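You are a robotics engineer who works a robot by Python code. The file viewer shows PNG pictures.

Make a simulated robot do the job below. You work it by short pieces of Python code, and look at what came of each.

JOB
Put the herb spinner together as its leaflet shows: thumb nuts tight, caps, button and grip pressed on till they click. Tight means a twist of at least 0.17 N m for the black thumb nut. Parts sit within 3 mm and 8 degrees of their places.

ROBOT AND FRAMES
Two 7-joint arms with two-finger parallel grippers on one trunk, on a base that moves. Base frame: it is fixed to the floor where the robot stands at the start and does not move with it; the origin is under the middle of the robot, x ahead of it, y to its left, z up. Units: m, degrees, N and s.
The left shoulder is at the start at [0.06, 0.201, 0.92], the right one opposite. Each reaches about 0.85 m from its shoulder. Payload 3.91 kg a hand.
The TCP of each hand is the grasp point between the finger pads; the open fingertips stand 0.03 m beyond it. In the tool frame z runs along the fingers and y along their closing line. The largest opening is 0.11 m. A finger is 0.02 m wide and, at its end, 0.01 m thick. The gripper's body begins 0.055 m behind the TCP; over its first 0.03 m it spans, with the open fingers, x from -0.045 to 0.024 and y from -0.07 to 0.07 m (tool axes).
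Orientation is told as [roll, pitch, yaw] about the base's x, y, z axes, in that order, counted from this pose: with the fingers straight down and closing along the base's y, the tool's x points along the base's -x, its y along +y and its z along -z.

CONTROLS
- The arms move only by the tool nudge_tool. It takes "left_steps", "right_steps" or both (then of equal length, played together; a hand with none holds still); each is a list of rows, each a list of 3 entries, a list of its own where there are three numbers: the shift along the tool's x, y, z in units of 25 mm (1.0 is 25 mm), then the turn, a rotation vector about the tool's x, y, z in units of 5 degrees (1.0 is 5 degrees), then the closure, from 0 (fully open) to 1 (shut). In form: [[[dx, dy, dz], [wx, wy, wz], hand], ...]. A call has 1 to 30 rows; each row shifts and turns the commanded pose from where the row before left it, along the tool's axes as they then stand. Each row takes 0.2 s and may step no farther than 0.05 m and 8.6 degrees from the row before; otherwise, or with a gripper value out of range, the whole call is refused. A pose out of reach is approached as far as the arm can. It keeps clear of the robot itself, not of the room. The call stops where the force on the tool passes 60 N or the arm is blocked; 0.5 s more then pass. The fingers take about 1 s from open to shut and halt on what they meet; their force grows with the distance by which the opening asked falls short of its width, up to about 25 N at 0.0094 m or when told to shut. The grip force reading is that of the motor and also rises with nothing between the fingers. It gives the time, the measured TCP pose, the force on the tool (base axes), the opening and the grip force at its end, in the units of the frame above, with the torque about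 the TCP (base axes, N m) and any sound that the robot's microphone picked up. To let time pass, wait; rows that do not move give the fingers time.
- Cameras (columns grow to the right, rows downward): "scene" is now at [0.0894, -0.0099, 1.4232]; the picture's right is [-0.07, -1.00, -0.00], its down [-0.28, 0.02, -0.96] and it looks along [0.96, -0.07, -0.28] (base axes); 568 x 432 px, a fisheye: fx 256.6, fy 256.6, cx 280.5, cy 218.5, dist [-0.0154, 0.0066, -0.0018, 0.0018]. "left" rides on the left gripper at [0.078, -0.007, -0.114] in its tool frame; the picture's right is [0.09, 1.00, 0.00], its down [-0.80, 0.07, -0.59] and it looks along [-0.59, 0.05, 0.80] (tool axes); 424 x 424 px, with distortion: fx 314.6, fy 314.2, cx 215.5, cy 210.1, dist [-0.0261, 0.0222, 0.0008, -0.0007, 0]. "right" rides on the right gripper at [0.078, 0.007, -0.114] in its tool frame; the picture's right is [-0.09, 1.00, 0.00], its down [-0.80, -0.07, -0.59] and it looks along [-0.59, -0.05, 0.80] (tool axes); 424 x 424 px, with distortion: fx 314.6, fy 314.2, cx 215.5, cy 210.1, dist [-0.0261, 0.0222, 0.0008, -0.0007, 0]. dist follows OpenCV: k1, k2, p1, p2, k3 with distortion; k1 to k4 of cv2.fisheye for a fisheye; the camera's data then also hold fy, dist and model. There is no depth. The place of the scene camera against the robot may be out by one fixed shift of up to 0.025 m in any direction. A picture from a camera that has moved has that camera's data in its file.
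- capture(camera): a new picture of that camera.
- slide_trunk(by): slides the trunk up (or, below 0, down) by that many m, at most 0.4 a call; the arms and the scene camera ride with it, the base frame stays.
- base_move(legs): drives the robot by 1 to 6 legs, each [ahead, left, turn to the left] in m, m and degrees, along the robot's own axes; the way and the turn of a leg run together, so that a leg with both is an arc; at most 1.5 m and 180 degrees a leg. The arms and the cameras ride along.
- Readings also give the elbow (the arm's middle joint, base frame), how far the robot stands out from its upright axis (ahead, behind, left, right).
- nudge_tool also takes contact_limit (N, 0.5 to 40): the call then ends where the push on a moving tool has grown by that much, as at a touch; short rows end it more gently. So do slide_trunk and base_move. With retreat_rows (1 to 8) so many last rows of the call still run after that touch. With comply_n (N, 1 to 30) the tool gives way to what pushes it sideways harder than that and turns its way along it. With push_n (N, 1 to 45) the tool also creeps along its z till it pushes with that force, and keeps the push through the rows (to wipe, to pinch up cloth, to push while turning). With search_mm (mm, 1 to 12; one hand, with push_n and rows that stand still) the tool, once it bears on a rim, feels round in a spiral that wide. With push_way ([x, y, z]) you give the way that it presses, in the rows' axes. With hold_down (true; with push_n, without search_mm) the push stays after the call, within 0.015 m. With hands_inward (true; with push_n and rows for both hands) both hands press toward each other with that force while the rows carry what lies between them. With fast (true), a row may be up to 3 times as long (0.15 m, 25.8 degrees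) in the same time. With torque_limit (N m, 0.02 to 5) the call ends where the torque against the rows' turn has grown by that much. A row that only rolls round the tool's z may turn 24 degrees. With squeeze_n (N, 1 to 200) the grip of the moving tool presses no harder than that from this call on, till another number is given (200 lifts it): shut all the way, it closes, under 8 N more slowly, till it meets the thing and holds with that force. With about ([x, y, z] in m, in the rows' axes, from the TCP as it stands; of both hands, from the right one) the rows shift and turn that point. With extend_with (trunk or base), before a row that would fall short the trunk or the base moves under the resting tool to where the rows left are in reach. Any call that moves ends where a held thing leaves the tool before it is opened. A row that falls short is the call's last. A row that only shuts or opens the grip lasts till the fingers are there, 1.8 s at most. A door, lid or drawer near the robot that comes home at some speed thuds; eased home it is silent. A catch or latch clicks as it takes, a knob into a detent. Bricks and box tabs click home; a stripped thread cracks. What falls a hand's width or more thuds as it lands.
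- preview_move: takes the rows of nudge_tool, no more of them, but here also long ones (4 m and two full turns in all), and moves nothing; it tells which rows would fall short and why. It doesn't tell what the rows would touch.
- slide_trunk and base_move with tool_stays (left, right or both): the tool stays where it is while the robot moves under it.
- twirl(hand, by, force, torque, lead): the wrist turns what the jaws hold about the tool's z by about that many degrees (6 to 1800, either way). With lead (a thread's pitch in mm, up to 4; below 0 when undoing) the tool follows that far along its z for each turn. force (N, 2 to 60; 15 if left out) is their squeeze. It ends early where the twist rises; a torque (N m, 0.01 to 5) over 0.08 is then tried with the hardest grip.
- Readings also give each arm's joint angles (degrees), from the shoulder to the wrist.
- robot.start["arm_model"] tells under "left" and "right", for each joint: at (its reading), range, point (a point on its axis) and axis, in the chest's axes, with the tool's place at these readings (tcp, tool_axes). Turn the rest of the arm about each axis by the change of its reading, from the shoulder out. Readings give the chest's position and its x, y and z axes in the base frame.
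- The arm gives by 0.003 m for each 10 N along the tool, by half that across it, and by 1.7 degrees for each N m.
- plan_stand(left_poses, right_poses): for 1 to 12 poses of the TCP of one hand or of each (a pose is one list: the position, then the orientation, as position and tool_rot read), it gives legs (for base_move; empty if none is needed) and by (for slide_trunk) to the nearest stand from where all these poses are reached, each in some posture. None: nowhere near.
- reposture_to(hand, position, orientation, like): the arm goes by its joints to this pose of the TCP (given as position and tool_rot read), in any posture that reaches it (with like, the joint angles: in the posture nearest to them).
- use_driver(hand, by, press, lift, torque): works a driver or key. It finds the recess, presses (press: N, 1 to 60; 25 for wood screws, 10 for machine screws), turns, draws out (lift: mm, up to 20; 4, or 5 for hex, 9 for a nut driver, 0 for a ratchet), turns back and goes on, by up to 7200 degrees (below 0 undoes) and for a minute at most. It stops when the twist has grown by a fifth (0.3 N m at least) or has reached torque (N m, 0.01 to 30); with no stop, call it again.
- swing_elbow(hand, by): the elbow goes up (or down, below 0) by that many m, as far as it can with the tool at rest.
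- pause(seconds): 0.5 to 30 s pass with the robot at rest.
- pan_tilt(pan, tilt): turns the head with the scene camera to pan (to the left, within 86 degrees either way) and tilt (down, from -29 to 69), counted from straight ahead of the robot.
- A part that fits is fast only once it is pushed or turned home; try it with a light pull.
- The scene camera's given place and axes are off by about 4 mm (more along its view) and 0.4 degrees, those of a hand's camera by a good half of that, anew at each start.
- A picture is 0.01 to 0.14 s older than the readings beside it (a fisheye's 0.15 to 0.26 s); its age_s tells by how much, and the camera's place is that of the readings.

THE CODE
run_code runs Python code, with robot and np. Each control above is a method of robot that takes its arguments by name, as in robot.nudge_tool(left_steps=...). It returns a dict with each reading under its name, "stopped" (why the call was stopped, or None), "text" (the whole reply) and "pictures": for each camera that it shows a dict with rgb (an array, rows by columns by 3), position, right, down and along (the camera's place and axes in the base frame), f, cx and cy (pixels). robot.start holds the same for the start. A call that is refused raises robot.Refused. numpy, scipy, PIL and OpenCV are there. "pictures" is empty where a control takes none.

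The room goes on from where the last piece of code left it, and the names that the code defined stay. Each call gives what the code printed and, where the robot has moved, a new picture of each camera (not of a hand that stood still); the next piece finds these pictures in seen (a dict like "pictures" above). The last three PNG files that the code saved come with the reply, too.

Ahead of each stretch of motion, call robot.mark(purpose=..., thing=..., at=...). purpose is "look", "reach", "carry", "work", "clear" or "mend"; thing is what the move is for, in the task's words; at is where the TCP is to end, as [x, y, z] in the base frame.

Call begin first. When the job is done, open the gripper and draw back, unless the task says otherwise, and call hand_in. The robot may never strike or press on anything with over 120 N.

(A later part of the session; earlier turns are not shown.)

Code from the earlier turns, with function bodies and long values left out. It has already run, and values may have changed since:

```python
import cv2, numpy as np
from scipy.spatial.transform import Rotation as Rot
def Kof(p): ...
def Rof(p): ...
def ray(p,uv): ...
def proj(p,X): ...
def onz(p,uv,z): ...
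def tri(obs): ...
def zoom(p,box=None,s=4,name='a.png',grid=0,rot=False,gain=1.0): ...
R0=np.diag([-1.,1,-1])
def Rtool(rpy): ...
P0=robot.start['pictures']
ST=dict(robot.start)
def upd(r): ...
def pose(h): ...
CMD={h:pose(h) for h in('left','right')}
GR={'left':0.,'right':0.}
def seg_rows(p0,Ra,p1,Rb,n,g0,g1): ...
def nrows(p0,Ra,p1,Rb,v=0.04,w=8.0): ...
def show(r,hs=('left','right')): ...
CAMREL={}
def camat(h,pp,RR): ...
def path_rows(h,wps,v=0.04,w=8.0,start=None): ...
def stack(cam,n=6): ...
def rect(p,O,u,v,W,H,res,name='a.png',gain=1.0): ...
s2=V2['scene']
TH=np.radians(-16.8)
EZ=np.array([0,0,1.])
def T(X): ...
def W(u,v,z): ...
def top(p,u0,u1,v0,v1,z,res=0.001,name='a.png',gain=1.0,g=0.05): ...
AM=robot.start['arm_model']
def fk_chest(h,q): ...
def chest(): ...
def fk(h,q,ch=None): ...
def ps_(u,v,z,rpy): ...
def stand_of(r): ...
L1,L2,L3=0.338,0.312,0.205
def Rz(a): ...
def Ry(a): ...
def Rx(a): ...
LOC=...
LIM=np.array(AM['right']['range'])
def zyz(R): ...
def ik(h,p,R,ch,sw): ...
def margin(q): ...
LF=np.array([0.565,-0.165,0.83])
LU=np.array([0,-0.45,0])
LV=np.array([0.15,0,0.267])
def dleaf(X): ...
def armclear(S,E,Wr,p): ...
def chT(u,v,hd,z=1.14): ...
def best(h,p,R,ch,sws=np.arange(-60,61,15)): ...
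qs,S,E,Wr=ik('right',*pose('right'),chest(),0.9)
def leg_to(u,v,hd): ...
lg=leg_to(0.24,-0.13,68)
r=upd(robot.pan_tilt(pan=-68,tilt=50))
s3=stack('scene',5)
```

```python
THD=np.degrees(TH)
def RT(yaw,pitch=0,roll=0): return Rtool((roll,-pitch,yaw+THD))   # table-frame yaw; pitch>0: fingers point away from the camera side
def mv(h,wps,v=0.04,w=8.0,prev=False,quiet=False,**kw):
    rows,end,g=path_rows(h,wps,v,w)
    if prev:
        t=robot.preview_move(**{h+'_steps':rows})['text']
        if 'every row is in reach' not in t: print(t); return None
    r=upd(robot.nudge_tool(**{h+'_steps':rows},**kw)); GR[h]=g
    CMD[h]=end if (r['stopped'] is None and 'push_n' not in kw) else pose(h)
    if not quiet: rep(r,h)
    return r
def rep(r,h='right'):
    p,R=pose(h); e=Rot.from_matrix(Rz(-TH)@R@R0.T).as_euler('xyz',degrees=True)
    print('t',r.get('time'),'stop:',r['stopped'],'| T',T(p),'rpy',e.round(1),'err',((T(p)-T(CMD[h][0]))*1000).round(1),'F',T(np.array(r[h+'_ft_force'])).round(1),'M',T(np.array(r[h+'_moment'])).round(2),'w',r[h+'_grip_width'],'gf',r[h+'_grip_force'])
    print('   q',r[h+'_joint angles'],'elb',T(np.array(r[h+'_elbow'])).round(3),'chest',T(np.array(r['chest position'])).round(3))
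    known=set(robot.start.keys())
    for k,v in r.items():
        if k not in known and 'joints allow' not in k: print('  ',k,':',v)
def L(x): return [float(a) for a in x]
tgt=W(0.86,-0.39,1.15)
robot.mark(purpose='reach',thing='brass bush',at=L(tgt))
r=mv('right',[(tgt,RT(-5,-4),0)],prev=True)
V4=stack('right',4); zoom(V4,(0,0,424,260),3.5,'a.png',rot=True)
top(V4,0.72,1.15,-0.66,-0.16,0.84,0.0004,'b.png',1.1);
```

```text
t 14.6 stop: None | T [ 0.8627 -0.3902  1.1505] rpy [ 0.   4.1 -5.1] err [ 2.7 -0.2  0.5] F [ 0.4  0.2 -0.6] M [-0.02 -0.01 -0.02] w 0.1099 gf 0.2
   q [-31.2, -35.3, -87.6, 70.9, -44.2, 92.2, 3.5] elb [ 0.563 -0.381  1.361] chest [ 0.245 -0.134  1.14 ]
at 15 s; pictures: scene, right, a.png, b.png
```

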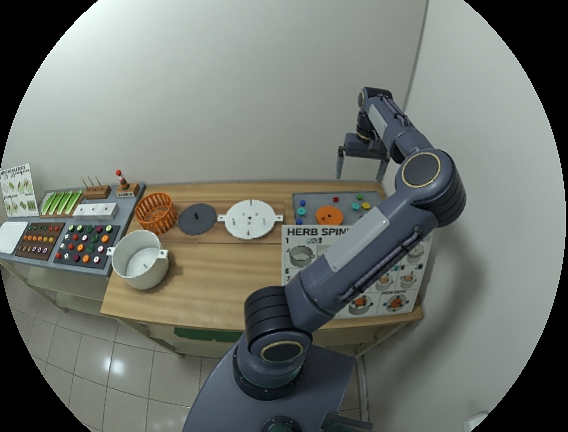

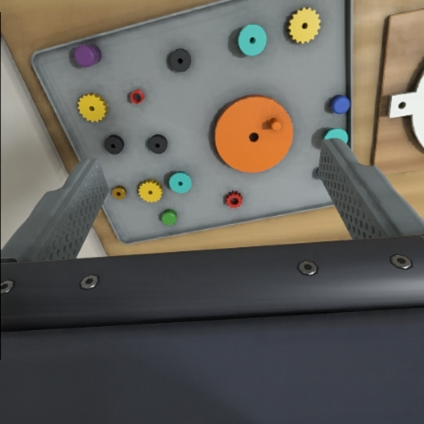

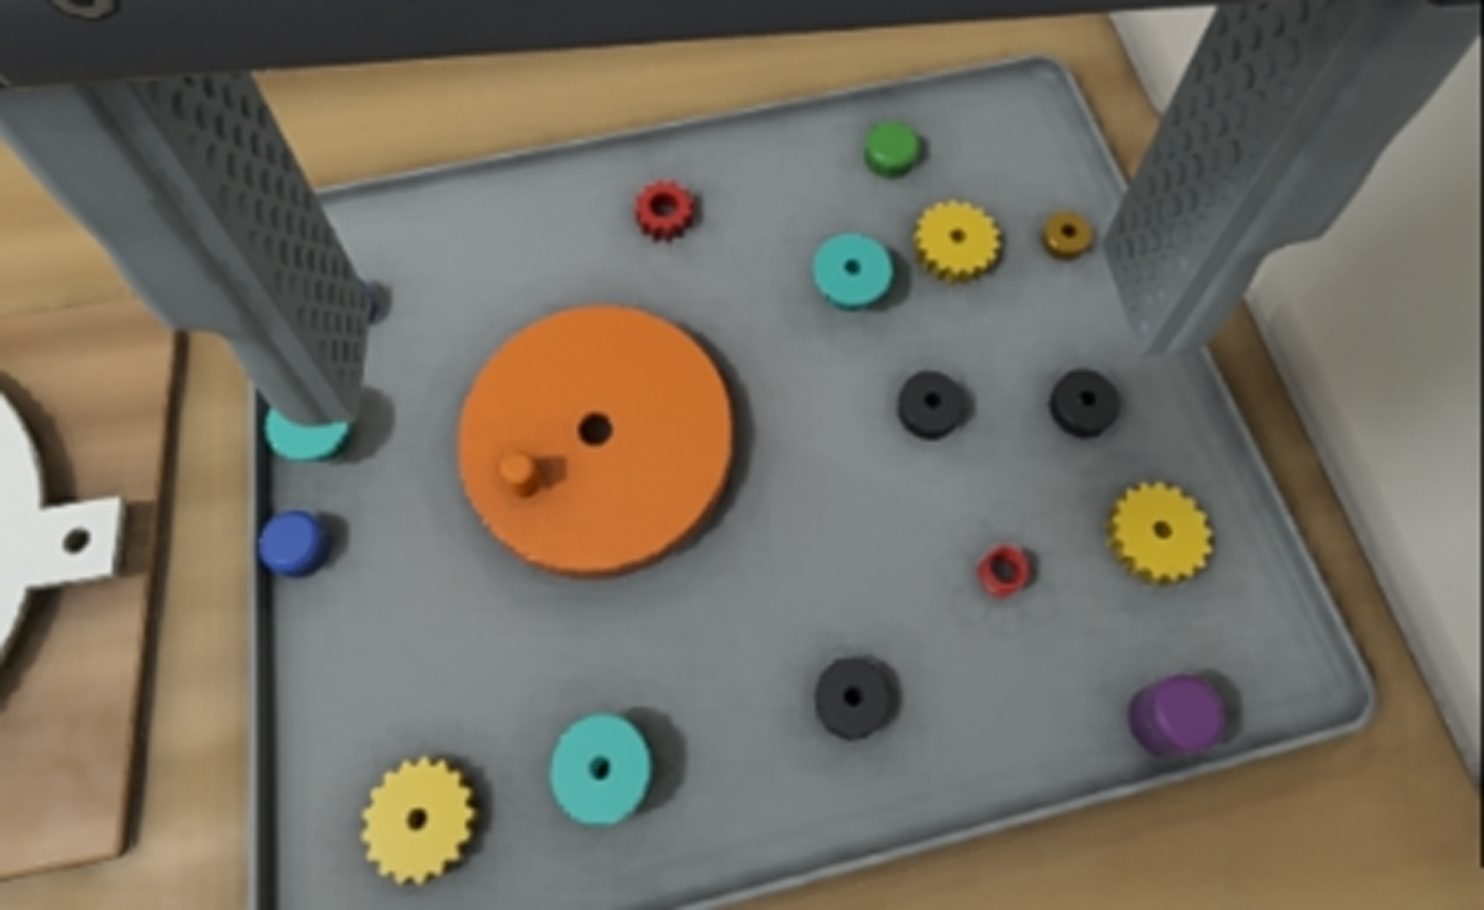

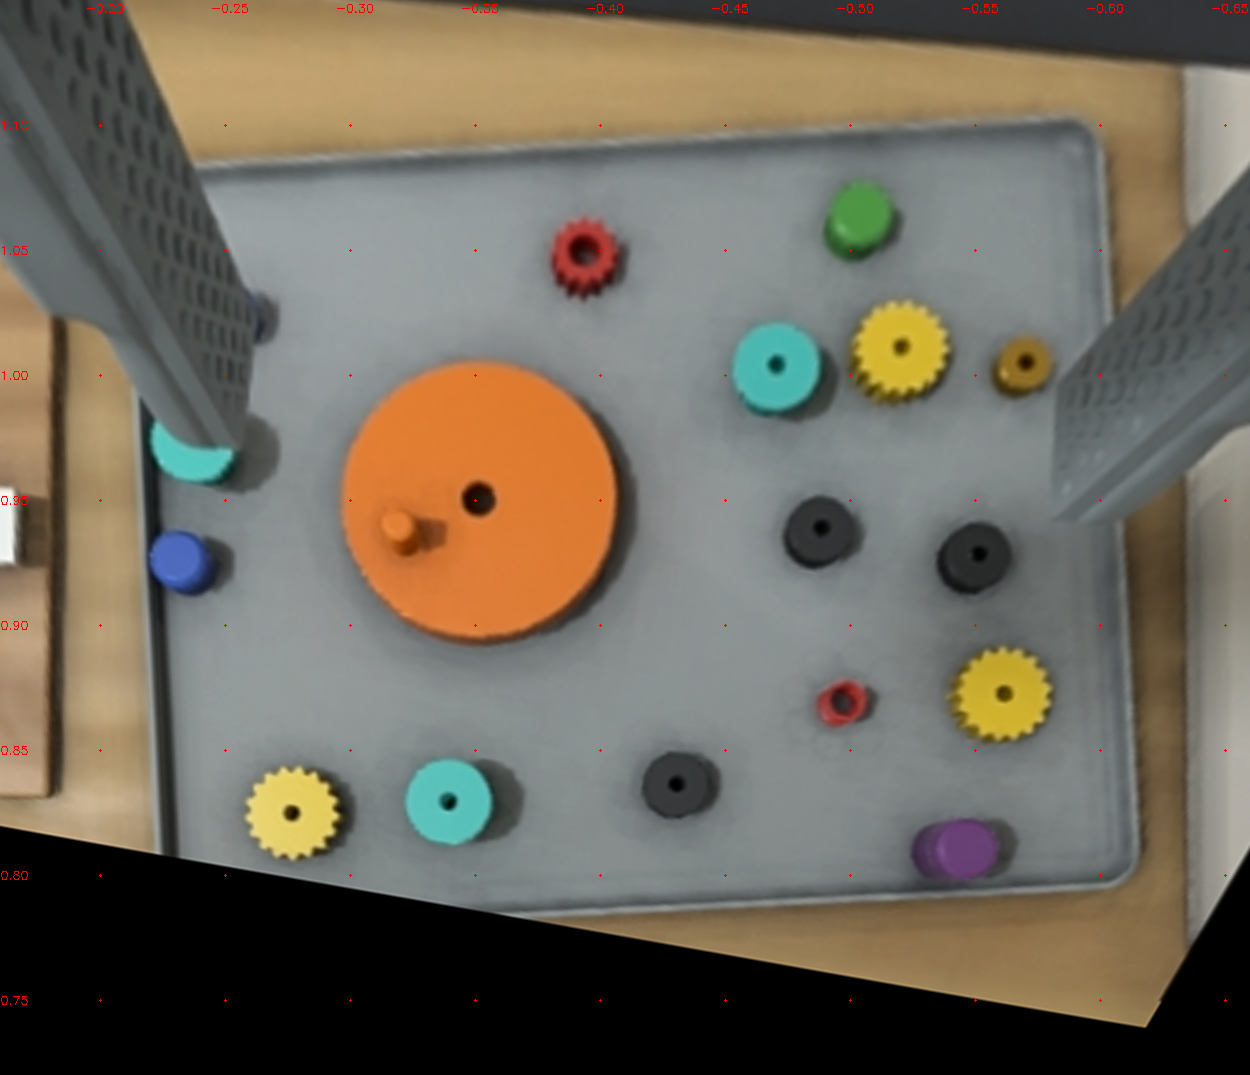

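```python
def fromtop(px,py,u1=1.15,v1=-0.16,res=0.0004,z=0.84): return W(u1-py*res,v1-px*res,z)
raw={'brass':((1025,362),(376.8,206.7)),'y1':((901,346),(366,205)),'red':((584,249),(335.5,198)),'wheel':((478,498),(329.5,215.3)),'t1':((776,364),(355.5,205.3)),'k1':((821,527),(362,218.5)),'k2':((979,553),(377,220.3)),'green':((862,212),(359.5,195.8)),'b1':((175,558),(299.3,220.3))}
for n,(a,b) in raw.items():
    X,e=tri([(V4,proj(V4,fromtop(*a))),(s3,b)]); print(n,T(X),e)
def chTnow():
    c,Rc=chest(); return T(c),Rz(-TH)@Rc
def RTT(yaw,pitch=0,roll=0): return Rtool((roll,-pitch,yaw))
def scan(h,p,R,ch,sws=range(-75,76,15)):
    for sw in sws:
        qs,S,E,Wr=ik(h,np.array(p),R,ch,np.radians(sw))
        if E is None: print('  out of reach',np.linalg.norm(Wr-S).round(3)); return
        for q in qs:
            if margin(q)>1 and q[5]>0: print('  sw',sw,q.round(0),'clear',round(armclear(S,E,Wr,np.array(p)),3),'E',E.round(2))
for st in [(0.245,-0.134,68),(0.245,-0.29,68)]:
    ch=chT(*st)
    for p,R in [((1.004,-0.569,0.865),RTT(-45)),((0.72,0.315,0.87),RTT(60)),((0.72,0.315,1.05),RTT(60)),((0.873,-0.561,0.865),RTT(-45,10)),((0.825,-0.277,0.865),RTT(-30))]:
        print(st,p); scan('right',p,R,ch)
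```

```text
0.18 1.15]
  sw -60 [-22.  88. -79.  67.  68.  68. -32.] clear 0.25 E [0.47 0.18 1.19]
  sw -45 [-19.  80. -66.  67.  54.  60. -27.] clear 0.25 E [0.49 0.17 1.23]
  sw -30 [-15.  74. -53.  67.  38.  54. -20.] clear 0.25 E [0.53 0.15 1.26]
  sw -15 [ -9.  68. -38.  67.  20.  50. -11.] clear 0.249 E [0.56 0.13 1.28]
  sw 0 [ -2.  64. -22.  67.  -0.  48.   0.] clear 0.245 E [0.6  0.11 1.28]
  sw 15 [  7.  62.  -5.  67. -20.  50.  12.] clear 0.235 E [0.64 0.09 1.28]
  sw 30 [ 16.  63.  11.  67. -38.  54.  21.] clear 0.217 E [0.68 0.07 1.26]
  sw 45 [ 24.  65.  28.  67. -54.  60.  28.] clear 0.194 E [0.71 0.04 1.23]
  sw 60 [ 31.  70.  43.  67. -68.  68.  33.] clear 0.17 E [0.73 0.03 1.19]
  sw 75 [ 36.  76.  58.  67. -82.  76.  35.] clear 0.148 E [0.75 0.01 1.15]
(0.245, -0.134, 68) (0.72, 0.315, 1.05)
  sw -75 [ -28.   81. -102.   64.   71.   92.  -32.] clear 0.25 E [0.45 0.17 1.24]
  sw -60 [-29.  73. -89.  64.  58.  85. -28.] clear 0.25 E [0.46 0.15 1.28]
  sw -45 [-27.  66. -76.  64.  45.  78. -23.] clear 0.25 E [0.48 0.13 1.32]
  sw -30 [-24.  59. -61.  64.  31.  73. -16.] clear 0.25 E [0.5  0.11 1.35]
  sw -15 [-19.  53. -45.  64.  16.  70.  -8.] clear 0.25 E [0.54 0.09 1.36]
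  sw 0 [-11.  48. -27.  64.   0.  69.   0.] clear 0.25 E [0.58 0.06 1.37]
  sw 15 [ -1.  46.  -7.  64. -16.  70.   9.] clear 0.248 E [0.62 0.04 1.36]
  sw 30 [ 10.  46.  13.  64. -31.  73.  17.] clear 0.235 E [0.65 0.02 1.35]
  sw 45 [ 19.  49.  32.  64. -45.  78.  24.] clear 0.217 E [0.69 0.01 1.32]
  sw 60 [ 27.  54.  50.  64. -58.  85.  29.] clear 0.197 E [0.71 0.   1.28]
  sw 75 [ 31.  61.  65.  64. -71.  92.  32.] clear 0.176 E [0.73 0.   1.24]
(0.245, -0.134, 68) (0.873, -0.561, 0.865)
  sw -75 [ 83.  69. -76.  63.  87.  67. -34.] clear 0.047 E [ 0.78 -0.24  1.15]
  sw -75 [-97. -69. 104.  63.  87.  67. -34.] clear 0.047 E [ 0.78 -0.24  1.15]
  sw -60 [ 86.  62. -62.  63.  74.  59. -32.] clear 0.08 E [ 0.77 -0.26  1.19]
  sw -60 [-94. -62. 118.  63.  74.  59. -32.] clear 0.08 E [ 0.77 -0.26  1.19]
  sw -45 [ 91.  56. -46.  63.  59.  52. -28.] clear 0.099 E [ 0.76 -0.28  1.22]
  sw -45 [-89. -56. 134.  63.  59.  52. -28.] clear 0.099 E [ 0.76 -0.28  1.22]
  sw -30 [ 98.  52. -29.  63.  42.  45. -21.] clear 0.097 E [ 0.73 -0.31  1.25]
  sw -15 [107.  49. -10.  63.  22.  41. -11.] clear 0.091 E [ 0.71 -0.34  1.26]
  sw 0 [117.  49.  10.  63.  -0.  39.   1.] clear 0.083 E [ 0.68 -0.37  1.27]
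  sw 15 [126.  52.  29.  63. -22.  41.  14.] clear 0.072 E [ 0.65 -0.4   1.26]
  sw 30 [ -46.  -56. -134.   63.  -42.   45.   24.] clear 0.058 E [ 0.62 -0.43  1.25]
  sw 45 [ -41.  -62. -118.   63.  -59.   52.   30.] clear 0.042 E [ 0.59 -0.45  1.22]
  sw 60 [ -38.  -69. -104.   63.  -74.   59.   34.] clear 0.024 E [ 0.57 -0.47  1.19]
  sw 75 [-37. -77. -91.  63. -88.  67.  36.] clear 0.007 E [ 0.55 -0.48  1.15]
(0.245, -0.134, 68) (0.825, -0.277, 0.865)
  sw -75 [ 36.  73. -89. 105.  90.  72. -45.] clear 0.079 E [0.75 0.01 1.17]
  sw -60 [ 37.  62. -78. 105.  81.  60. -44.] clear 0.088 E [ 0.75 -0.02  1.23]
  sw -45 [ 42.  51. -66. 105.  70.  48. -40.] clear 0.094 E [ 0.75 -0.06  1.28]
  sw -30 [ 50.  41. -51. 105.  55.  37. -32.] clear 0.095 E [ 0.74 -0.11  1.32]
  sw -15 [ 64.  34. -30. 105.  33.  28. -15.] clear 0.093 E [ 0.72 -0.17  1.35]
  sw 0 [ 84.  31.  -2. 105.  -0.  25.  12.] clear 0.09 E [ 0.7  -0.24  1.35]
  sw 15 [105.  33.  25. 105. -33.  28.  39.] clear 0.085 E [ 0.68 -0.3   1.35]
  sw 30 [121.  40.  47. 105. -55.  37.  55.] clear 0.076 E [ 0.66 -0.36  1.32]
  sw 30 [ -59.  -40. -133.  105.  -55.   37.   55.] clear 0.076 E [ 0.66 -0.36  1.32]
  sw 45 [ -50.  -49. -116.  105.  -70.   48.   64.] clear 0.063 E [ 0.63 -0.4   1.28]
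  sw 60 [ -45.  -60. -104.  105.  -81.   60.   67.] clear 0.044 E [ 0.61 -0.44  1.23]
  sw 75 [-43. -71. -93. 105. -90.  72.  68.] clear 0.018 E [ 0.59 -0.46  1.17]
(0.245, -0.29, 68) (1.004, -0.569, 0.865)
  sw -75 [ 74.  72. -79.  39.  78.  79.  -0.] clear 0.036 E [ 0.79 -0.35  1.13]
  sw -75 [-106.  -72.  101.   39.   78.   79.   -0.] clear 0.036 E [ 0.79 -0.35  1.13]
  sw -60 [ 76.  68. -64.  39.  64.  74.   2.] clear 0.057 E [ 0.79 -0.36  1.16]
  sw -60 [-104.  -68.  116.   39.   64.   74.    2.] clear 0.057 E [ 0.79 -0.36  1.16]
  sw -45 [ 79.  64. -49.  39.  49.  69.   5.] clear 0.074 E [ 0.78 -0.38  1.18]
  sw -45 [-101.  -64.  131.   39.   49.   69.    5.] clear 0.074 E [ 0.78 -0.38  1.18]
  sw -30 [ 83.  60. -33.  39.  33.  66.   9.] clear 0.088 E [ 0.77 -0.4   1.2 ]
  sw -15 [ 88.  59. -16.  39.  17.  64.  14.] clear 0.098 E [ 0.76 -0.43  1.21]
  sw 0 [94. 58.  1. 39. -0. 63. 20.] clear 0.103 E [ 0.75 -0.45  1.21]
  sw 15 [ 99.  59.  18.  39. -17.  64.  26.] clear 0.102 E [ 0.74 -0.48  1.21]
  sw 30 [104.  61.  35.  39. -33.  66.  31.] clear 0.096 E [ 0.73 -0.5   1.2 ]
  sw 30 [ -76.  -61. -145.   39.  -33.   66.   31.] clear 0.096 E [ 0.73 -0.5   1.2 ]
  sw 45 [108.  64.  51.  39. -49.  69.  35.] clear 0.078 E [ 0.72 -0.52  1.18]
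  sw 45 [ -72.  -64. -129.   39.  -49.   69.   35.] clear 0.078 E [ 0.72 -0.52  1.18]
  sw 60 [111.  68.  66.  39. -64.  74.  38.] clear 0.056 E [ 0.71 -0.53  1.16]
  sw 60 [ -69.  -68. -114.   39.  -64.   74.   38.] clear 0.056 E [ 0.71 -0.53  1.16]
  sw 75 [112.  73.  81.  39. -78.  79.  40.] clear 0.031 E [ 0.7  -0.54  1.13]
  sw 75 [-68. -73. -99.  39. -78.  79.  40.] clear 0.031 E [ 0.7  -0.54  1.13]
(0.245, -0.29, 68) (0.72, 0.315, 0.87)
  out of reach 0.683
(0.245, -0.29, 68) (0.72, 0.315, 1.05)
  out of reach 0.689
(0.245, -0.29, 68) (0.873, -0.561, 0.865)
  sw -75 [ 54.  70. -84.  90.  93.  64. -35.] clear 0.058 E [ 0.78 -0.24  1.16]
  sw -75 [-126.  -70.   96.   90.   93.   64.  -35.] clear 0.058 E [ 0.78 -0.24  1.16]
  sw -60 [ 57.  60. -72.  90.  82.  53. -34.] clear 0.1 E [ 0.78 -0.27  1.21]
  sw -60 [-123.  -60.  108.   90.   82.   53.  -34.] clear 0.1 E [ 0.78 -0.27  1.21]
  sw -45 [ 62.  51. -58.  90.  69.  43. -31.] clear 0.112 E [ 0.77 -0.3   1.26]
  sw -45 [-118.  -51.  122.   90.   69.   43.  -31.] clear 0.112 E [ 0.77 -0.3   1.26]
  sw -30 [ 71.  43. -41.  90.  52.  33. -22.] clear 0.111 E [ 0.75 -0.35  1.3 ]
  sw -30 [-109.  -43.  139.   90.   52.   33.  -22.] clear 0.111 E [ 0.75 -0.35  1.3 ]
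  sw -15 [ 84.  38. -20.  90.  27.  26.  -5.] clear 0.107 E [ 0.73 -0.4   1.32]
  sw 0 [101.  37.   4.  90.  -6.  24.  21.] clear 0.1 E [ 0.7  -0.45  1.33]
  sw 15 [117.  40.  28.  90. -38.  28.  44.] clear 0.091 E [ 0.67 -0.5   1.32]
  sw 30 [ -52.  -46. -132.   90.  -59.   37.   58.] clear 0.077 E [ 0.64 -0.55  1.3 ]
  sw 45 [ -44.  -54. -116.   90.  -74.   47.   64.] clear 0.061 E [ 0.61 -0.59  1.26]
  sw 60 [ -40.  -64. -103.   90.  -86.   58.   67.] clear 0.038 E [ 0.58 -0.61  1.21]
  sw 75 [-39. -74. -92.  90. -96.  69.  66.] clear 0.015 E [ 0.56 -0.63  1.16]
(0.245, -0.29, 68) (0.825, -0.277, 0.865)
  sw -75 [ 12.  81. -92. 109.  91.  72. -24.] clear 0.033 E [ 0.65 -0.04  1.17]
  sw -60 [ 12.  69. -82. 109.  83.  59. -23.] clear 0.059 E [ 0.66 -0.06  1.23]
  sw -45 [ 15.  58. -72. 109.  73.  47. -20.] clear 0.076 E [ 0.68 -0.1   1.28]
  sw -30 [ 21.  47. -58. 109.  59.  35. -12.] clear 0.085 E [ 0.69 -0.16  1.32]
  sw -15 [ 32.  38. -41. 109.  36.  26.   5.] clear 0.09 E [ 0.7  -0.22  1.35]
  sw 0 [ 50.  33. -17. 109.  -0.  22.  35.] clear 0.092 E [ 0.71 -0.29  1.36]
  sw 15 [ 72.  32.  11. 109. -36.  26.  65.] clear 0.092 E [ 0.71 -0.36  1.35]
  sw 30 [ 91.  37.  36. 109. -59.  35.  82.] clear 0.091 E [ 0.71 -0.42  1.32]
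  sw 30 [ -89.  -37. -144.  109.  -59.   35.   82.] clear 0.091 E [ 0.71 -0.42  1.32]
  sw 45 [103.  45.  55. 109. -73.  47.  90.] clear 0.085 E [ 0.71 -0.47  1.28]
  sw 45 [ -77.  -45. -125.  109.  -73.   47.   90.] clear 0.085 E [ 0.71 -0.47  1.28]
  sw 60 [110.  56.  69. 109. -83.  59.  93.] clear 0.072 E [ 0.71 -0.52  1.23]
  sw 60 [ -70.  -56. -111.  109.  -83.   59.   93.] clear 0.072 E [ 0.71 -0.52  1.23]
  sw 75 [114.  67.  80. 109. -91.  72.  94.] clear 0.045 E [ 0.7  -0.54  1.17]
  sw 75 [ -66.  -67. -100.  109.  -91.   72.   94.] clear 0.045 E [ 0.7  -0.54  1.17]
at 15 s; pictures: none, as the robot has not moved
```

```python
for n,(a,b) in raw.items():
    X,e=tri([(V4,proj(V4,fromtop(*a))),(s3,b)]); print(n,T(X),e)
print('floor/skirting',T(onz(P0['right'],[(109,10),(109,35)],0)))
for z in (0.08,0.1,0.12): print('skirt top',z,T(onz(P0['right'],[(96,10),(96,45)],z))[:,1])
print('table edge',T(onz(V4,[proj(V4,fromtop(1186,150)),proj(V4,fromtop(1188,800))],0.83)))
print('corner',*[T(x) if i==0 else x for i,x in enumerate(tri([(s2,(410.5,225)),(s3,(381.5,181.5))]))])
q0=np.array(ST['right_joint angles'])
ch=chTnow(); p1=np.array([0.97,-0.39,1.10]); R1=RTT(-88)
qs=[q for q in ik('right',p1,R1,ch,np.radians(-10))[0] if margin(q)>1 and q[5]>0 and q[1]>0]; q1=qs[0]; print(q1)
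for t in np.linspace(0,1,11):
    p,R,pts,_=fk('right',q0+t*(q1-q0),ch); print(round(t,1),p.round(3),'E',pts[3].round(2),'W',pts[5].round(2))
```

```text
brass [ 1.0016 -0.5629  0.8474] [array([ 2.3, -0.3]), array([ 0.8, -0.1])]
y1 [ 1.0068 -0.5143  0.8506] [array([1.7, 0.1]), array([0.6, 0.1])]
red [ 1.0488 -0.3918  0.8451] [array([1.1, 0.6]), array([0.4, 0.3])]
wheel [ 0.9455 -0.3508  0.8574] [array([1.1, 0.6]), array([0.4, 0.2])]
t1 [ 0.9956 -0.464   0.8599] [array([1.5, 0.3]), array([0.5, 0.2])]
k1 [ 0.9374 -0.4829  0.8482] [array([2.5, 0.2]), array([0.9, 0.1])]
k2 [ 0.9252 -0.5423  0.8526] [array([ 2.9, -0.3]), array([ 1. , -0.1])]
green [ 1.0618 -0.4996  0.8471] [array([2. , 0.3]), array([0.7, 0.2])]
b1 [ 0.9225 -0.2348  0.8568] [array([0.7, 0.5]), array([0.2, 0.2])]
floor/skirting [[ 0.4251 -0.6337  0.    ]
 [ 0.5017 -0.6332  0.    ]]
skirt top 0.08 [-0.6527 -0.6544]
skirt top 0.1 [-0.6467 -0.6483]
skirt top 0.12 [-0.6406 -0.6422]
table edge [[ 1.0968 -0.6405  0.83  ]
 [ 0.8308 -0.6413  0.83  ]]
corner [ 1.1733 -0.6323  0.8355] [array([0.4, 0.2]), array([-0.5, -0.2])]
[ 85.3984  30.63   -14.5004  49.3549   9.728   80.7901  59.1477]
0.0 [ 0.863 -0.389  1.15 ] E [ 0.57 -0.38  1.36] W [ 0.88 -0.39  1.35]
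0.1 [ 0.855 -0.398  1.217] E [ 0.54 -0.35  1.4 ] W [ 0.85 -0.39  1.42]
0.2 [ 0.852 -0.391  1.273] E [ 0.52 -0.32  1.43] W [ 0.82 -0.37  1.47]
0.3 [ 0.856 -0.372  1.312] E [ 0.52 -0.28  1.45] W [ 0.82 -0.34  1.51]
0.4 [ 0.869 -0.349  1.331] E [ 0.53 -0.24  1.46] W [ 0.83 -0.31  1.53]
0.5 [ 0.891 -0.328  1.329] E [ 0.55 -0.21  1.46] W [ 0.85 -0.28  1.52]
0.6 [ 0.916 -0.315  1.306] E [ 0.58 -0.19  1.45] W [ 0.88 -0.26  1.5 ]
0.7 [ 0.941 -0.315  1.267] E [ 0.62 -0.18  1.44] W [ 0.91 -0.27  1.46]
0.8 [ 0.961 -0.328  1.216] E [ 0.65 -0.19  1.41] W [ 0.95 -0.29  1.42]
0.9 [ 0.971 -0.354  1.159] E [ 0.68 -0.21  1.39] W [ 0.97 -0.33  1.36]
1.0 [ 0.97 -0.39  1.1 ] E [ 0.7  -0.24  1.35] W [ 0.97 -0.39  1.31]
at 15 s; pictures: none, as the robot has not moved
```

```python
def rpy_of(R): return L(Rot.from_matrix(R@R0.T).as_euler('xyz',degrees=True))
for u,v in [(1.002,-0.565),(1.03,-0.565),(1.05,-0.565),(1.07,-0.5),(1.08,-0.2),(1.09,-0.14),(1.1,-0.14),(1.12,-0.14)]:
    r=robot.plan_stand(right_poses=[L(W(u,v,0.87))+rpy_of(RT(-30))]); print(u,v,r['legs'],stand_of(r))
```

```text
1.002 -0.565 None None
1.03 -0.565 None None
1.05 -0.565 None None
1.07 -0.5 None None
1.08 -0.2 None None
1.09 -0.14 None None
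1.1 -0.14 None None
1.12 -0.14 None None
at 15 s; pictures: scene
```

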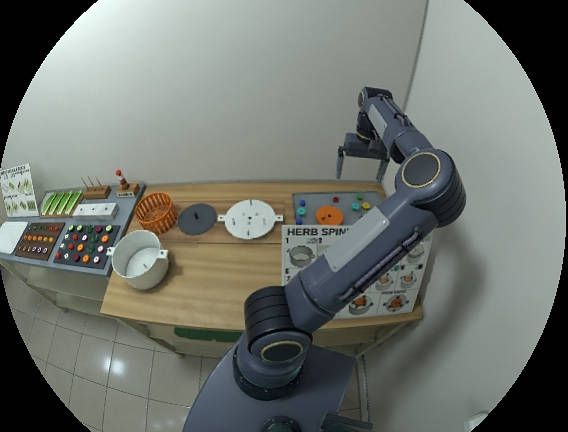

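```python
for u,v,pit in [(1.002,-0.565,10),(1.002,-0.565,20),(0.97,-0.565,0),(0.94,-0.565,0),(0.9,-0.565,0),(1.0,-0.5,0),(1.03,-0.4,0),(1.05,-0.3,0),(1.05,-0.14,0),(1.06,-0.14,0),(1.07,-0.14,0),(1.05,0.1,0),(1.03,0.1,0)]:
    r=robot.plan_stand(right_poses=[L(W(u,v,0.87))+rpy_of(RT(-30,pit))]); print(u,v,pit,r['legs'],stand_of(r))
```

```text
1.002 -0.565 10 None None
1.002 -0.565 20 [[-0.075, 0.0, 0.0], [0.0, 0.0, -15.0]] (array([ 0.213, -0.203]), np.float64(52.6), 0.0)
0.97 -0.565 0 None None
0.94 -0.565 0 [[-0.075, 0.0, 0.0], [0.0, 0.0, -15.0]] (array([ 0.213, -0.203]), np.float64(52.6), 0.0)
0.9 -0.565 0 [[-0.075, 0.0, 0.0], [0.0, 0.0, -15.0]] (array([ 0.213, -0.203]), np.float64(52.6), 0.0)
1.0 -0.5 0 None None
1.03 -0.4 0 None None
1.05 -0.3 0 [] (array([ 0.241, -0.134]), np.float64(67.6), -0.1)
1.05 -0.14 0 [] (array([ 0.241, -0.134]), np.float64(67.6), 0.0)
1.06 -0.14 0 [] (array([ 0.241, -0.134]), np.float64(67.6), 0.0)
1.07 -0.14 0 None None
1.05 0.1 0 [[0.15, 0.075, 0.0], [0.0, 0.0, 15.0]] (array([0.229, 0.034]), np.float64(82.6), 0.0)
1.03 0.1 0 [[0.15, 0.075, 0.0]] (array([0.229, 0.034]), np.float64(67.6), 0.0)
at 15 s; pictures: scene
```

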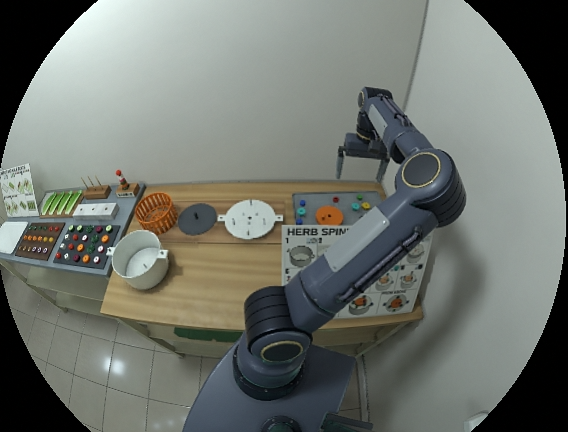

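```python
ch=chTnow(); p1=np.array([0.96,-0.42,1.13]); R1=RTT(-70,7)
q1=[q for q in ik('right',p1,R1,ch,np.radians(-8))[0] if margin(q)>1 and q[5]>0 and q[1]>0][0]; print(q1)
scan('right',(1.002,-0.565,0.865),R1,chT(0.245,-0.243,68),range(-30,31,15))
robot.mark(purpose='reach',thing='brass bush',at=L(W(0.96,-0.53,1.13)))
r=upd(robot.reposture_to(hand='right',position=L(W(*p1)),orientation=rpy_of(RT(-70,7)),like=L(q1))); CMD['right']=(W(*p1),RT(-70,7)); rep(r)
V5=stack('right',3)
```

```text
[ 88.3281  26.4761 -11.2282  51.3076   2.9626  77.3995  41.3014]
  sw -30 [ 85.  60. -32.  39.  29.  60.  34.] clear 0.089 E [ 0.77 -0.37  1.2 ]
  sw -15 [ 90.  59. -15.  39.  12.  58.  39.] clear 0.099 E [ 0.76 -0.39  1.21]
  sw 0 [96. 58.  2. 39. -6. 58. 46.] clear 0.104 E [ 0.75 -0.41  1.21]
  sw 15 [102.  59.  19.  39. -23.  59.  52.] clear 0.103 E [ 0.73 -0.44  1.21]
  sw 30 [107.  61.  36.  39. -39.  62.  57.] clear 0.093 E [ 0.72 -0.46  1.2 ]
  sw 30 [ -73.  -61. -144.   39.  -39.   62.   57.] clear 0.093 E [ 0.72 -0.46  1.2 ]
t 19.6 stop: None | T [ 0.96   -0.4203  1.1292] rpy [ -0.1  -7.  -70.1] err [ 0.  -0.3 -0.8] F [0.2 1.6 0.9] M [0.01 0.   0.  ] w 0.1099 gf 0.0
   q [87.5, 26.6, -12.7, 50.9, 3.7, 77.7, 41.1] elb [ 0.68  -0.244  1.371] chest [ 0.245 -0.134  1.14 ]
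at 20 s; pictures: scene, right
```

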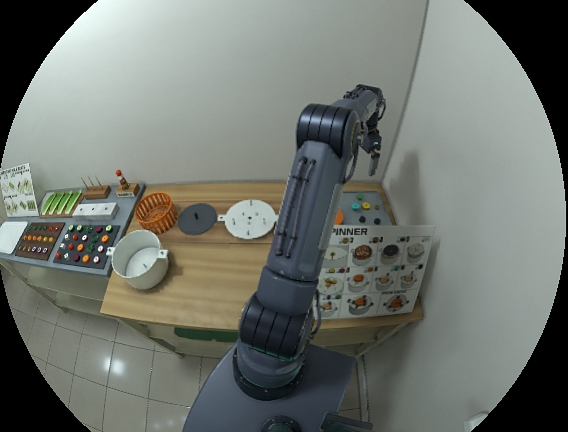

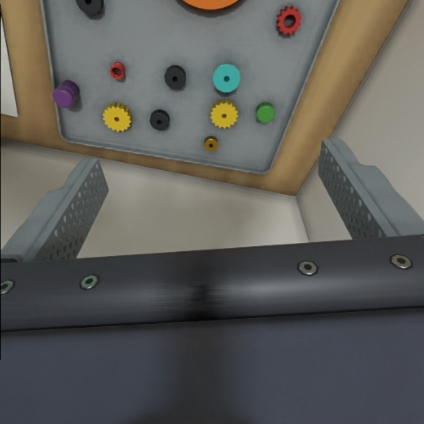

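```python
def hole(p,uv,rad=5,dark=True,ch=None):
    g=p['rgb'].astype(float); g=g.sum(2) if ch is None else g[...,ch]
    u,v=uv
    for _ in range(3):
        ys,xs=np.mgrid[int(round(v))-rad:int(round(v))+rad+1,int(round(u))-rad:int(round(u))+rad+1]
        w=g[ys,xs]; m=(xs-u)**2+(ys-v)**2<=rad*rad
        if not dark: w=-w
        lo=w[m].min(); hi=np.percentile(w[m],85); a=np.clip((lo+0.75*(hi-lo))-w,0,None)*m
        u=(a*xs).sum()/a.sum(); v=(a*ys).sum()/a.sum()
    return np.array([u,v])
o4={'brass':(1025,362),'y1':(901,346),'y2':(1004,693),'red':(584,249),'t1':(776,364),'k1':(821,527),'k2':(979,553),'k3':(676,784),'sleeve':(842,702)}
o5={'brass':(211,145),'y1':(224,114.5),'y2':(117,118.5),'red':(289,22),'t1':(226.5,78),'k1':(174.5,78),'k2':(159.5,121),'k3':(88,3),'sleeve':(116,73)}
PART={}
for n in o4:
    rad=5 if n in('red','sleeve') else 4
    a=hole(V4,proj(V4,fromtop(*o4[n])),rad); b=hole(V5,o5[n],rad) if n!='k3' else np.array(o5[n])
    X,e=tri([(V4,a),(V5,b)]); PART[n]=T(X); print(n,T(X),e)
zoom(V5,(30,0,330,200),5,'a.png',20)
lg=leg_to(0.242,-0.243,67.6); print(lg)
robot.mark(purpose='reach',thing='brass bush',at=L(W(0.96,-0.53,1.13)))
c0=ST['robot x, y, heading']
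r=upd(robot.base_move(legs=[lg])); CMD['right']=pose('right'); rep(r); print(c0,r['robot x, y, heading'])
V6=stack('right',3)
```

```text
brass [ 0.9931 -0.5581  0.862 ] [array([ 1.1, -1. ]), array([0.2, 1.6])]
y1 [ 0.9982 -0.5104  0.8639] [array([ 1. , -0.9]), array([0.1, 1.7])]
y2 [ 0.8671 -0.5481  0.8657] [array([ 1.4, -1.1]), array([0.3, 1.9])]
red [ 1.0363 -0.3891  0.8616] [array([ 1.7, -1. ]), array([-0.2,  3.4])]
t1 [ 0.9867 -0.461   0.8742] [array([ 1.1, -0.9]), array([0.1, 1.9])]
k1 [ 0.9299 -0.48    0.8643] [array([ 1.2, -0.9]), array([0.2, 2. ])]
k2 [ 0.9197 -0.5393  0.8647] [array([ 1.3, -1. ]), array([0.2, 1.8])]
k3 [ 0.8337 -0.4263  0.8653] [array([ 0.7, -0.4]), array([0.2, 1.2])]
sleeve [ 0.8641 -0.486   0.869 ] [array([ 1.6, -1.1]), array([0.4, 2.3])]
[-0.10082727598832282, -0.04214803144463427, 0.0]
t 21.2 stop: None | T [ 0.9623 -0.5306  1.1286] rpy [ -0.1  -7.  -70.1] err [0. 0. 0.] F [ 0.6 -0.3  0.2] M [0.01 0.   0.03] w 0.1099 gf 0.0
   q [87.5, 26.6, -12.7, 50.9, 3.7, 77.8, 41.1] elb [ 0.683 -0.352  1.372] chest [ 0.246 -0.245  1.141]
[0.1925, -0.1978, 50.8] [0.1598, -0.3034, 50.9]
at 21 s; pictures: scene, right, left, a.png
```

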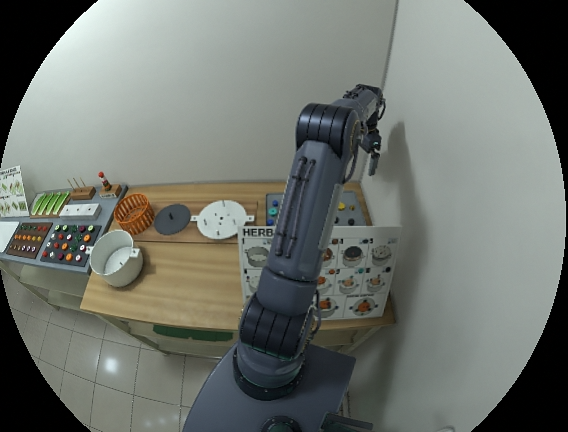

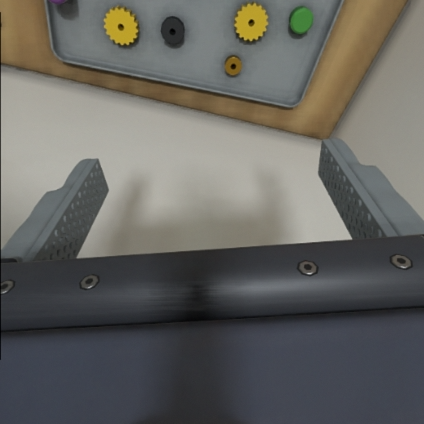

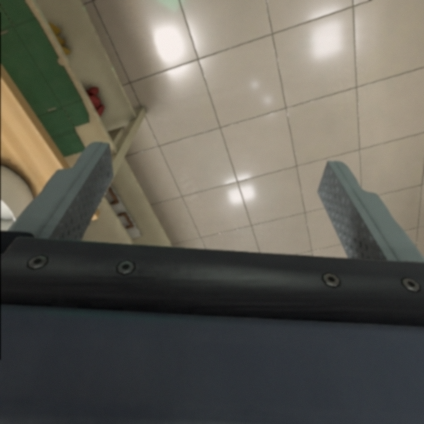

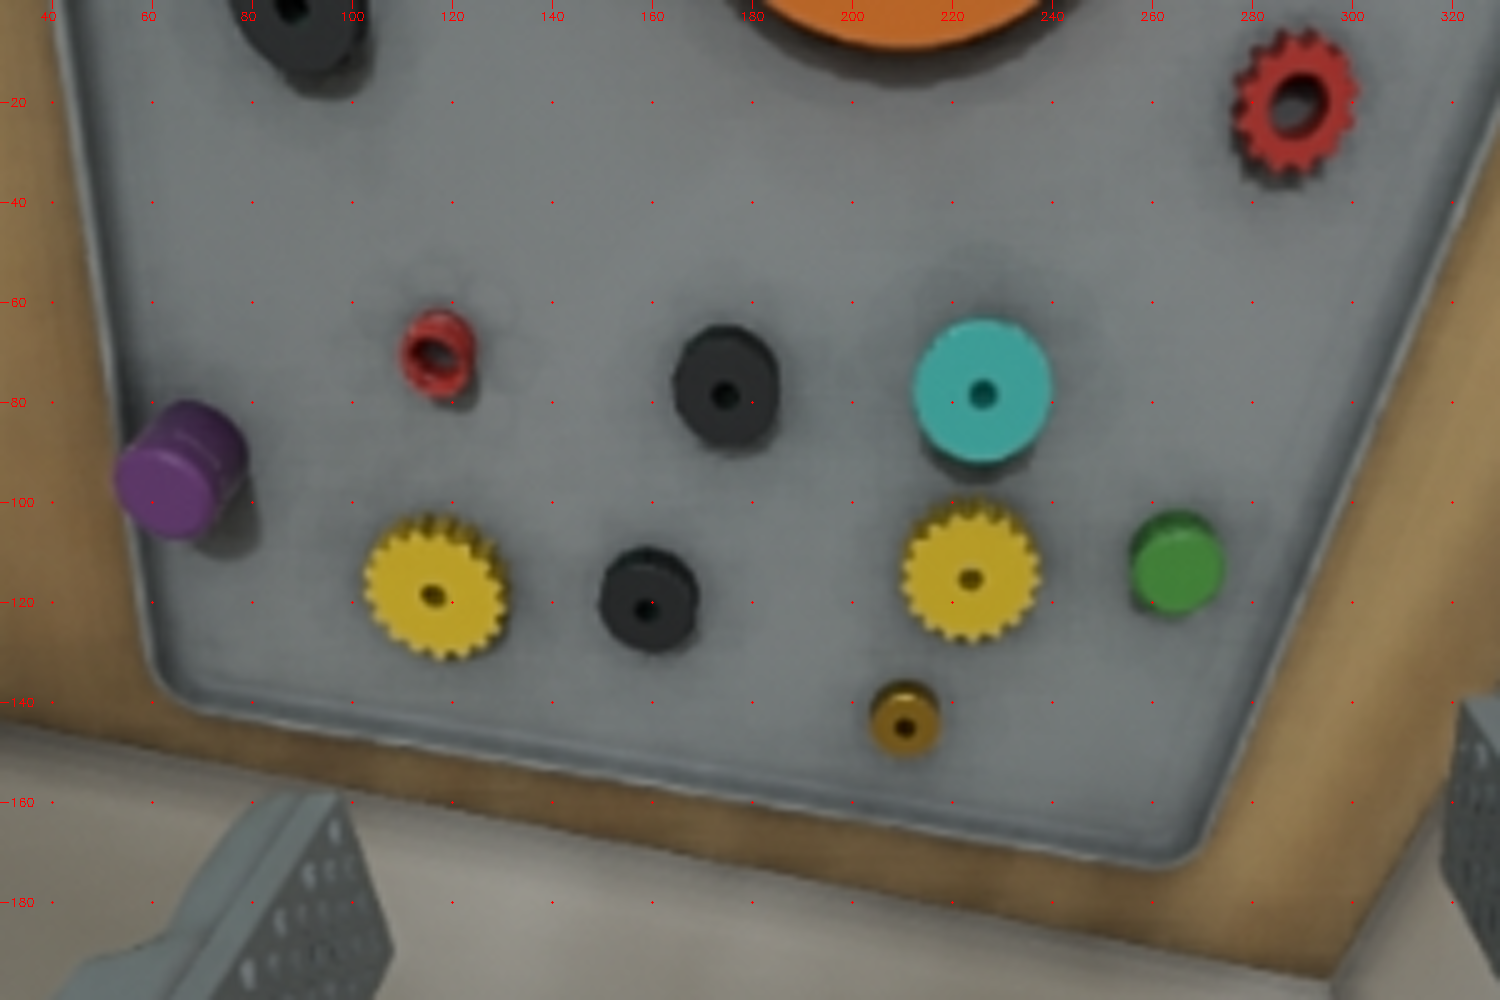

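```python
for i in range(3):
    r=robot.capture(camera='right'); p=r['pictures']['right']; print(list(r.keys())[:8],p['position'],p['along'],r.get('right_position'),r.get('right_tool_rot'))
pp,RR=pose('right'); print(RR.T@(V6['position']-pp), RR.T@Rof(V6))
CN=np.array([0.078,0.007,-0.114]); RN=CAMREL['right'][1]
ct=dict(P0['right']); ct['position']=CN; ct['right'],ct['down'],ct['along']=RN.T
print(proj(ct,[(0.01,-0.055,0.03),(-0.01,-0.055,0.03),(0.01,0.055,0.03),(-0.01,0.055,0.03),(0,0,0),(0,0,0.03)]))
zoom(V6,(50,140,130,260),8,'a.png',10,gain=1.5); zoom(V6,(300,120,380,240),8,'b.png',10,gain=1.5)
```

```text
['stopped', 'text', 'taken', 'pictures'] [ 0.7703 -0.6939  1.2338] [-0.0166 -0.6877 -0.7258] None None
['stopped', 'text', 'taken', 'pictures'] [ 0.7703 -0.6939  1.2338] [-0.0166 -0.6877 -0.7258] None None
['stopped', 'text', 'taken', 'pictures'] [ 0.7703 -0.6939  1.2338] [-0.0166 -0.6877 -0.7258] None None
[ 0.0784  0.0072 -0.1156] [[-0.0889 -0.8009 -0.5922]
 [ 0.9961 -0.0718 -0.0524]
 [-0.0006 -0.5945  0.8041]]
[[105.6848 157.6911]
 [116.404  190.607 ]
 [325.1537 139.9542]
 [320.7663 175.2215]
 [215.2524 199.331 ]
 [215.2853 166.4756]]
at 21 s; pictures: a.png, b.png
```

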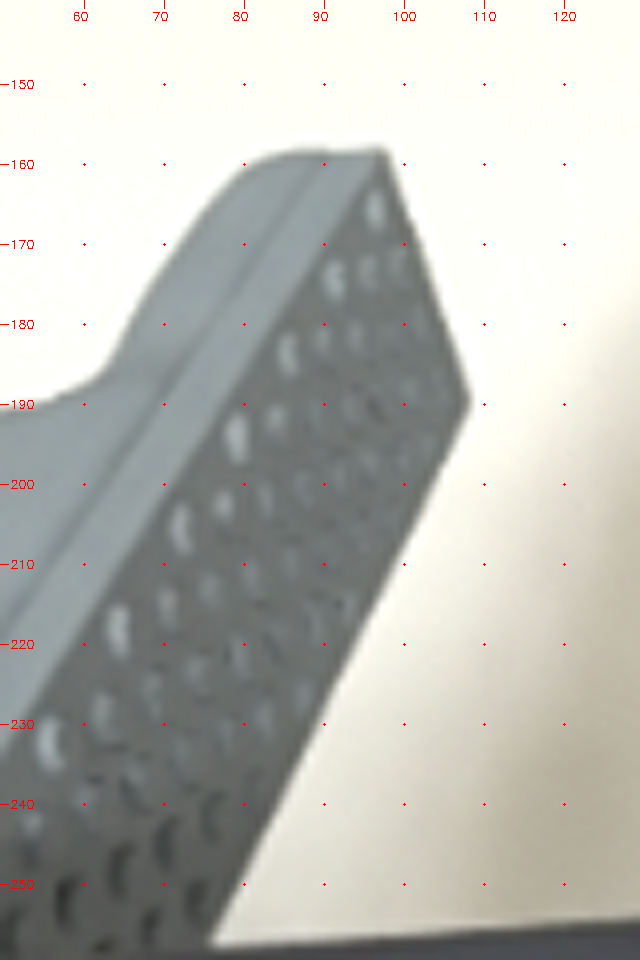

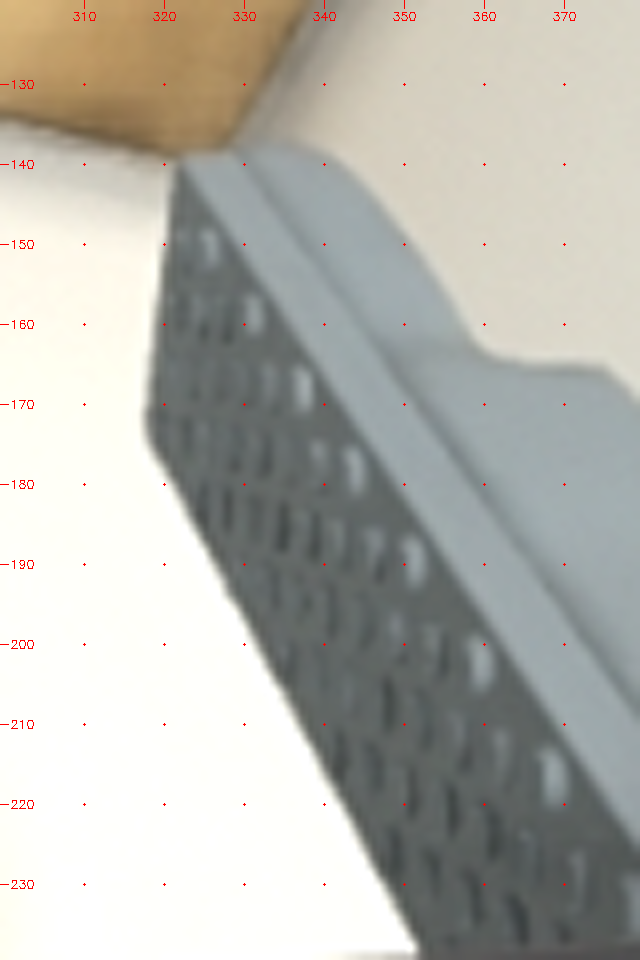

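```python
from scipy.optimize import least_squares
al=np.array([-0.5918,-0.0523,0.8044]); al/=np.linalg.norm(al); rt=np.array([-0.0882,0.9961,0.0]); rt-=al*(rt@al); rt/=np.linalg.norm(rt); RN=np.stack([rt,np.cross(al,rt),al],1)
def tool_of(p):
    R=Rof(p)@RN.T; U,_,Vt=np.linalg.svd(R); R=U@Vt; return p['position']-R@CN,R
for V in (V4,V5,V6):
    pp,RR=tool_of(V); print(T(pp),Rot.from_matrix(Rz(-TH)@RR@R0.T).as_euler('xyz',degrees=True))
HE=np.zeros(6)
def fixcam(p,he=None,d=None):
    he=HE if he is None else he
    pp,RR=tool_of(p)
    if d is not None: pp=pp+d[:3]; RR=Rot.from_rotvec(d[3:]).as_matrix()@RR
    c=dict(p); c['position']=pp+RR@(CN+he[:3]); M=RR@RN@Rot.from_rotvec(he[3:]).as_matrix(); c['right'],c['down'],c['along']=M.T; return c
def toolcam(he=None):
    he=HE if he is None else he
    c=dict(P0['right']); c['position']=CN+he[:3]; c['right'],c['down'],c['along']=(RN@Rot.from_rotvec(he[3:]).as_matrix()).T; return c
VIEWS={'V4':V4,'V5':V5,'V6':V6}; OBS=[]
for n in o4:
    if n in('red','sleeve','k3'): continue
    OBS.append(('V4',n,hole(V4,proj(V4,fromtop(*o4[n])),4))); OBS.append(('V5',n,hole(V5,o5[n],4)))
for n,uv in {'brass':(233.5,66.5),'y1':(251,22),'y2':(121,26.5),'k2':(173,31.5)}.items(): OBS.append(('V6',n,hole(V6,uv,5)))
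FING=[((0.01,-1),(97.5,158)),((-0.01,-1),(108.5,189.5)),((0.01,1),(321.5,138.8)),((-0.01,1),(317.5,174))]
ZP={}
def ba(verbose=True,sp=0.0007,sr=0.0015):
    global HE,PTS,DV
    names=sorted({n for _,n,_ in OBS}); names=[n for n in names if sum(o[1]==n for o in OBS)>=2]; vs=sorted({v for v,_,_ in OBS})
    X0=[tri([(fixcam(VIEWS[v]),uv) for v,m,uv in OBS if m==n])[0] for n in names]
    x0=np.r_[HE,0,0,np.zeros(6*len(vs)),np.ravel(X0)]
    def f(x):
        he=x[:6]; D=x[8:8+6*len(vs)].reshape(-1,6); X=x[8+6*len(vs):].reshape(-1,3)
        res=[he[:3]/0.0025,he[3:]/0.0045,x[6:8]/0.001,(D[:,:3]/sp).ravel(),(D[:,3:]/sr).ravel()]
        tc=toolcam(he)
        for (fx,s),uv in FING: res.append((proj(tc,(fx,s*(0.055+x[6]),0.03+x[7]))-uv)/0.7)
        for i,v in enumerate(vs):
            c=fixcam(VIEWS[v],he,D[i]); ob=[(names.index(n),uv) for vv,n,uv in OBS if vv==v and n in names]
            if ob: res.append(((proj(c,X[[o[0] for o in ob]])-np.array([o[1] for o in ob]))/0.4).ravel())
        for n,(z,s) in ZP.items():
            if n in names: res.append([(X[names.index(n),2]-z)/s])
        return np.concatenate(res)
    s=least_squares(f,x0,x_scale=0.001,loss='soft_l1',f_scale=2); x=s.x; HE=x[:6].copy(); DV={v:x[8+6*i:14+6*i] for i,v in enumerate(vs)}
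    PTS={n:x[8+6*len(vs):].reshape(-1,3)[i] for i,n in enumerate(names)}
    if verbose:
        print('HE mm',HE[:3]*1000,'deg',np.degrees(HE[3:]),'finger',x[6:8]*1000,'cost',s.cost,len(s.fun))
        for v in vs: print(v,(DV[v][:3]*1000).round(2),np.degrees(DV[v][3:]).round(2))
        for n in names: print(n,T(PTS[n]))
ba()
```

```text
[ 0.8636 -0.3885  1.1498] [ 0.0417  4.1436 -5.0046]
[ 0.9604 -0.4203  1.1305] [ -0.0475  -7.0915 -70.132 ]
[ 0.9623 -0.53    1.1302] [ -0.0682  -7.033  -70.1436]
HE mm [-0.5566  2.3653 -0.0464] deg [-0.022   0.1826  0.0916] finger [1.1542 0.0418] cost 3.217855016688384 66
V4 [-0.09  0.06 -0.08] [ 0.01  0.   -0.01]
V5 [ 0.23 -0.2  -0.  ] [-0.02 -0.01  0.02]
V6 [-0.14  0.14  0.08] [ 0.01  0.01 -0.  ]
brass [ 0.9972 -0.558   0.8579]
k1 [ 0.9334 -0.4794  0.8597]
k2 [ 0.9233 -0.5395  0.8595]
t1 [ 0.9906 -0.46    0.8702]
y1 [ 1.0021 -0.5097  0.8601]
y2 [ 0.87   -0.5487  0.8599]
at 21 s; pictures: none, as the robot has not moved
```

```python
def clos(w): return float(np.clip(1-w/0.11,0,1))
def clr(h='right'):
    p,R,pts,_=fk(h,ST[h+'_joint angles'],chTnow()); 
    S,E,Wr=pts[1],pts[3],pts[5]; n=(Wr-S)/np.linalg.norm(Wr-S); up=EZ-n*n[2]; up/=np.linalg.norm(up); sd=np.cross(n,up)
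    print('   leaflet clearance',round(armclear(S,E,Wr,p),3),'swivel',round(np.degrees(np.arctan2((E-S)@sd,(E-S)@up))),'reach',round(np.linalg.norm(Wr-S),3))
Rg=RT(-70,7)
tip=PTS['brass']+np.array([0,0,0.03]); tgt=tip-0.03*Rg[:,2]
robot.mark(purpose='reach',thing='brass bush',at=L(tgt-np.array([0,0,0.04])))
r=mv('right',[(tgt,Rg,clos(0.038))],v=0.03,prev=True); clr()
V7=stack('right',3); VIEWS['V7']=V7; zoom(V7,(100,40,330,250),5,'a.png',20)
print(proj(fixcam(V7),PTS['brass']))
```

```text
t 23.9 stop: None | T [ 0.995  -0.5538  0.9186] rpy [  0.1  -6.9 -70.2] err [-0.9  0.8  1. ] F [ 0.4  0.1 -0.2] M [ 0.01  0.   -0.01] w 0.0381 gf 0.1
   q [89.5, 49.0, -12.2, 47.9, 7.6, 58.4, 40.7] elb [ 0.747 -0.381  1.26 ] chest [ 0.246 -0.244  1.141]
   leaflet clearance 0.14 swivel -11 reach 0.594
[208.662  136.8431]
at 24 s; pictures: scene, right, a.png
```

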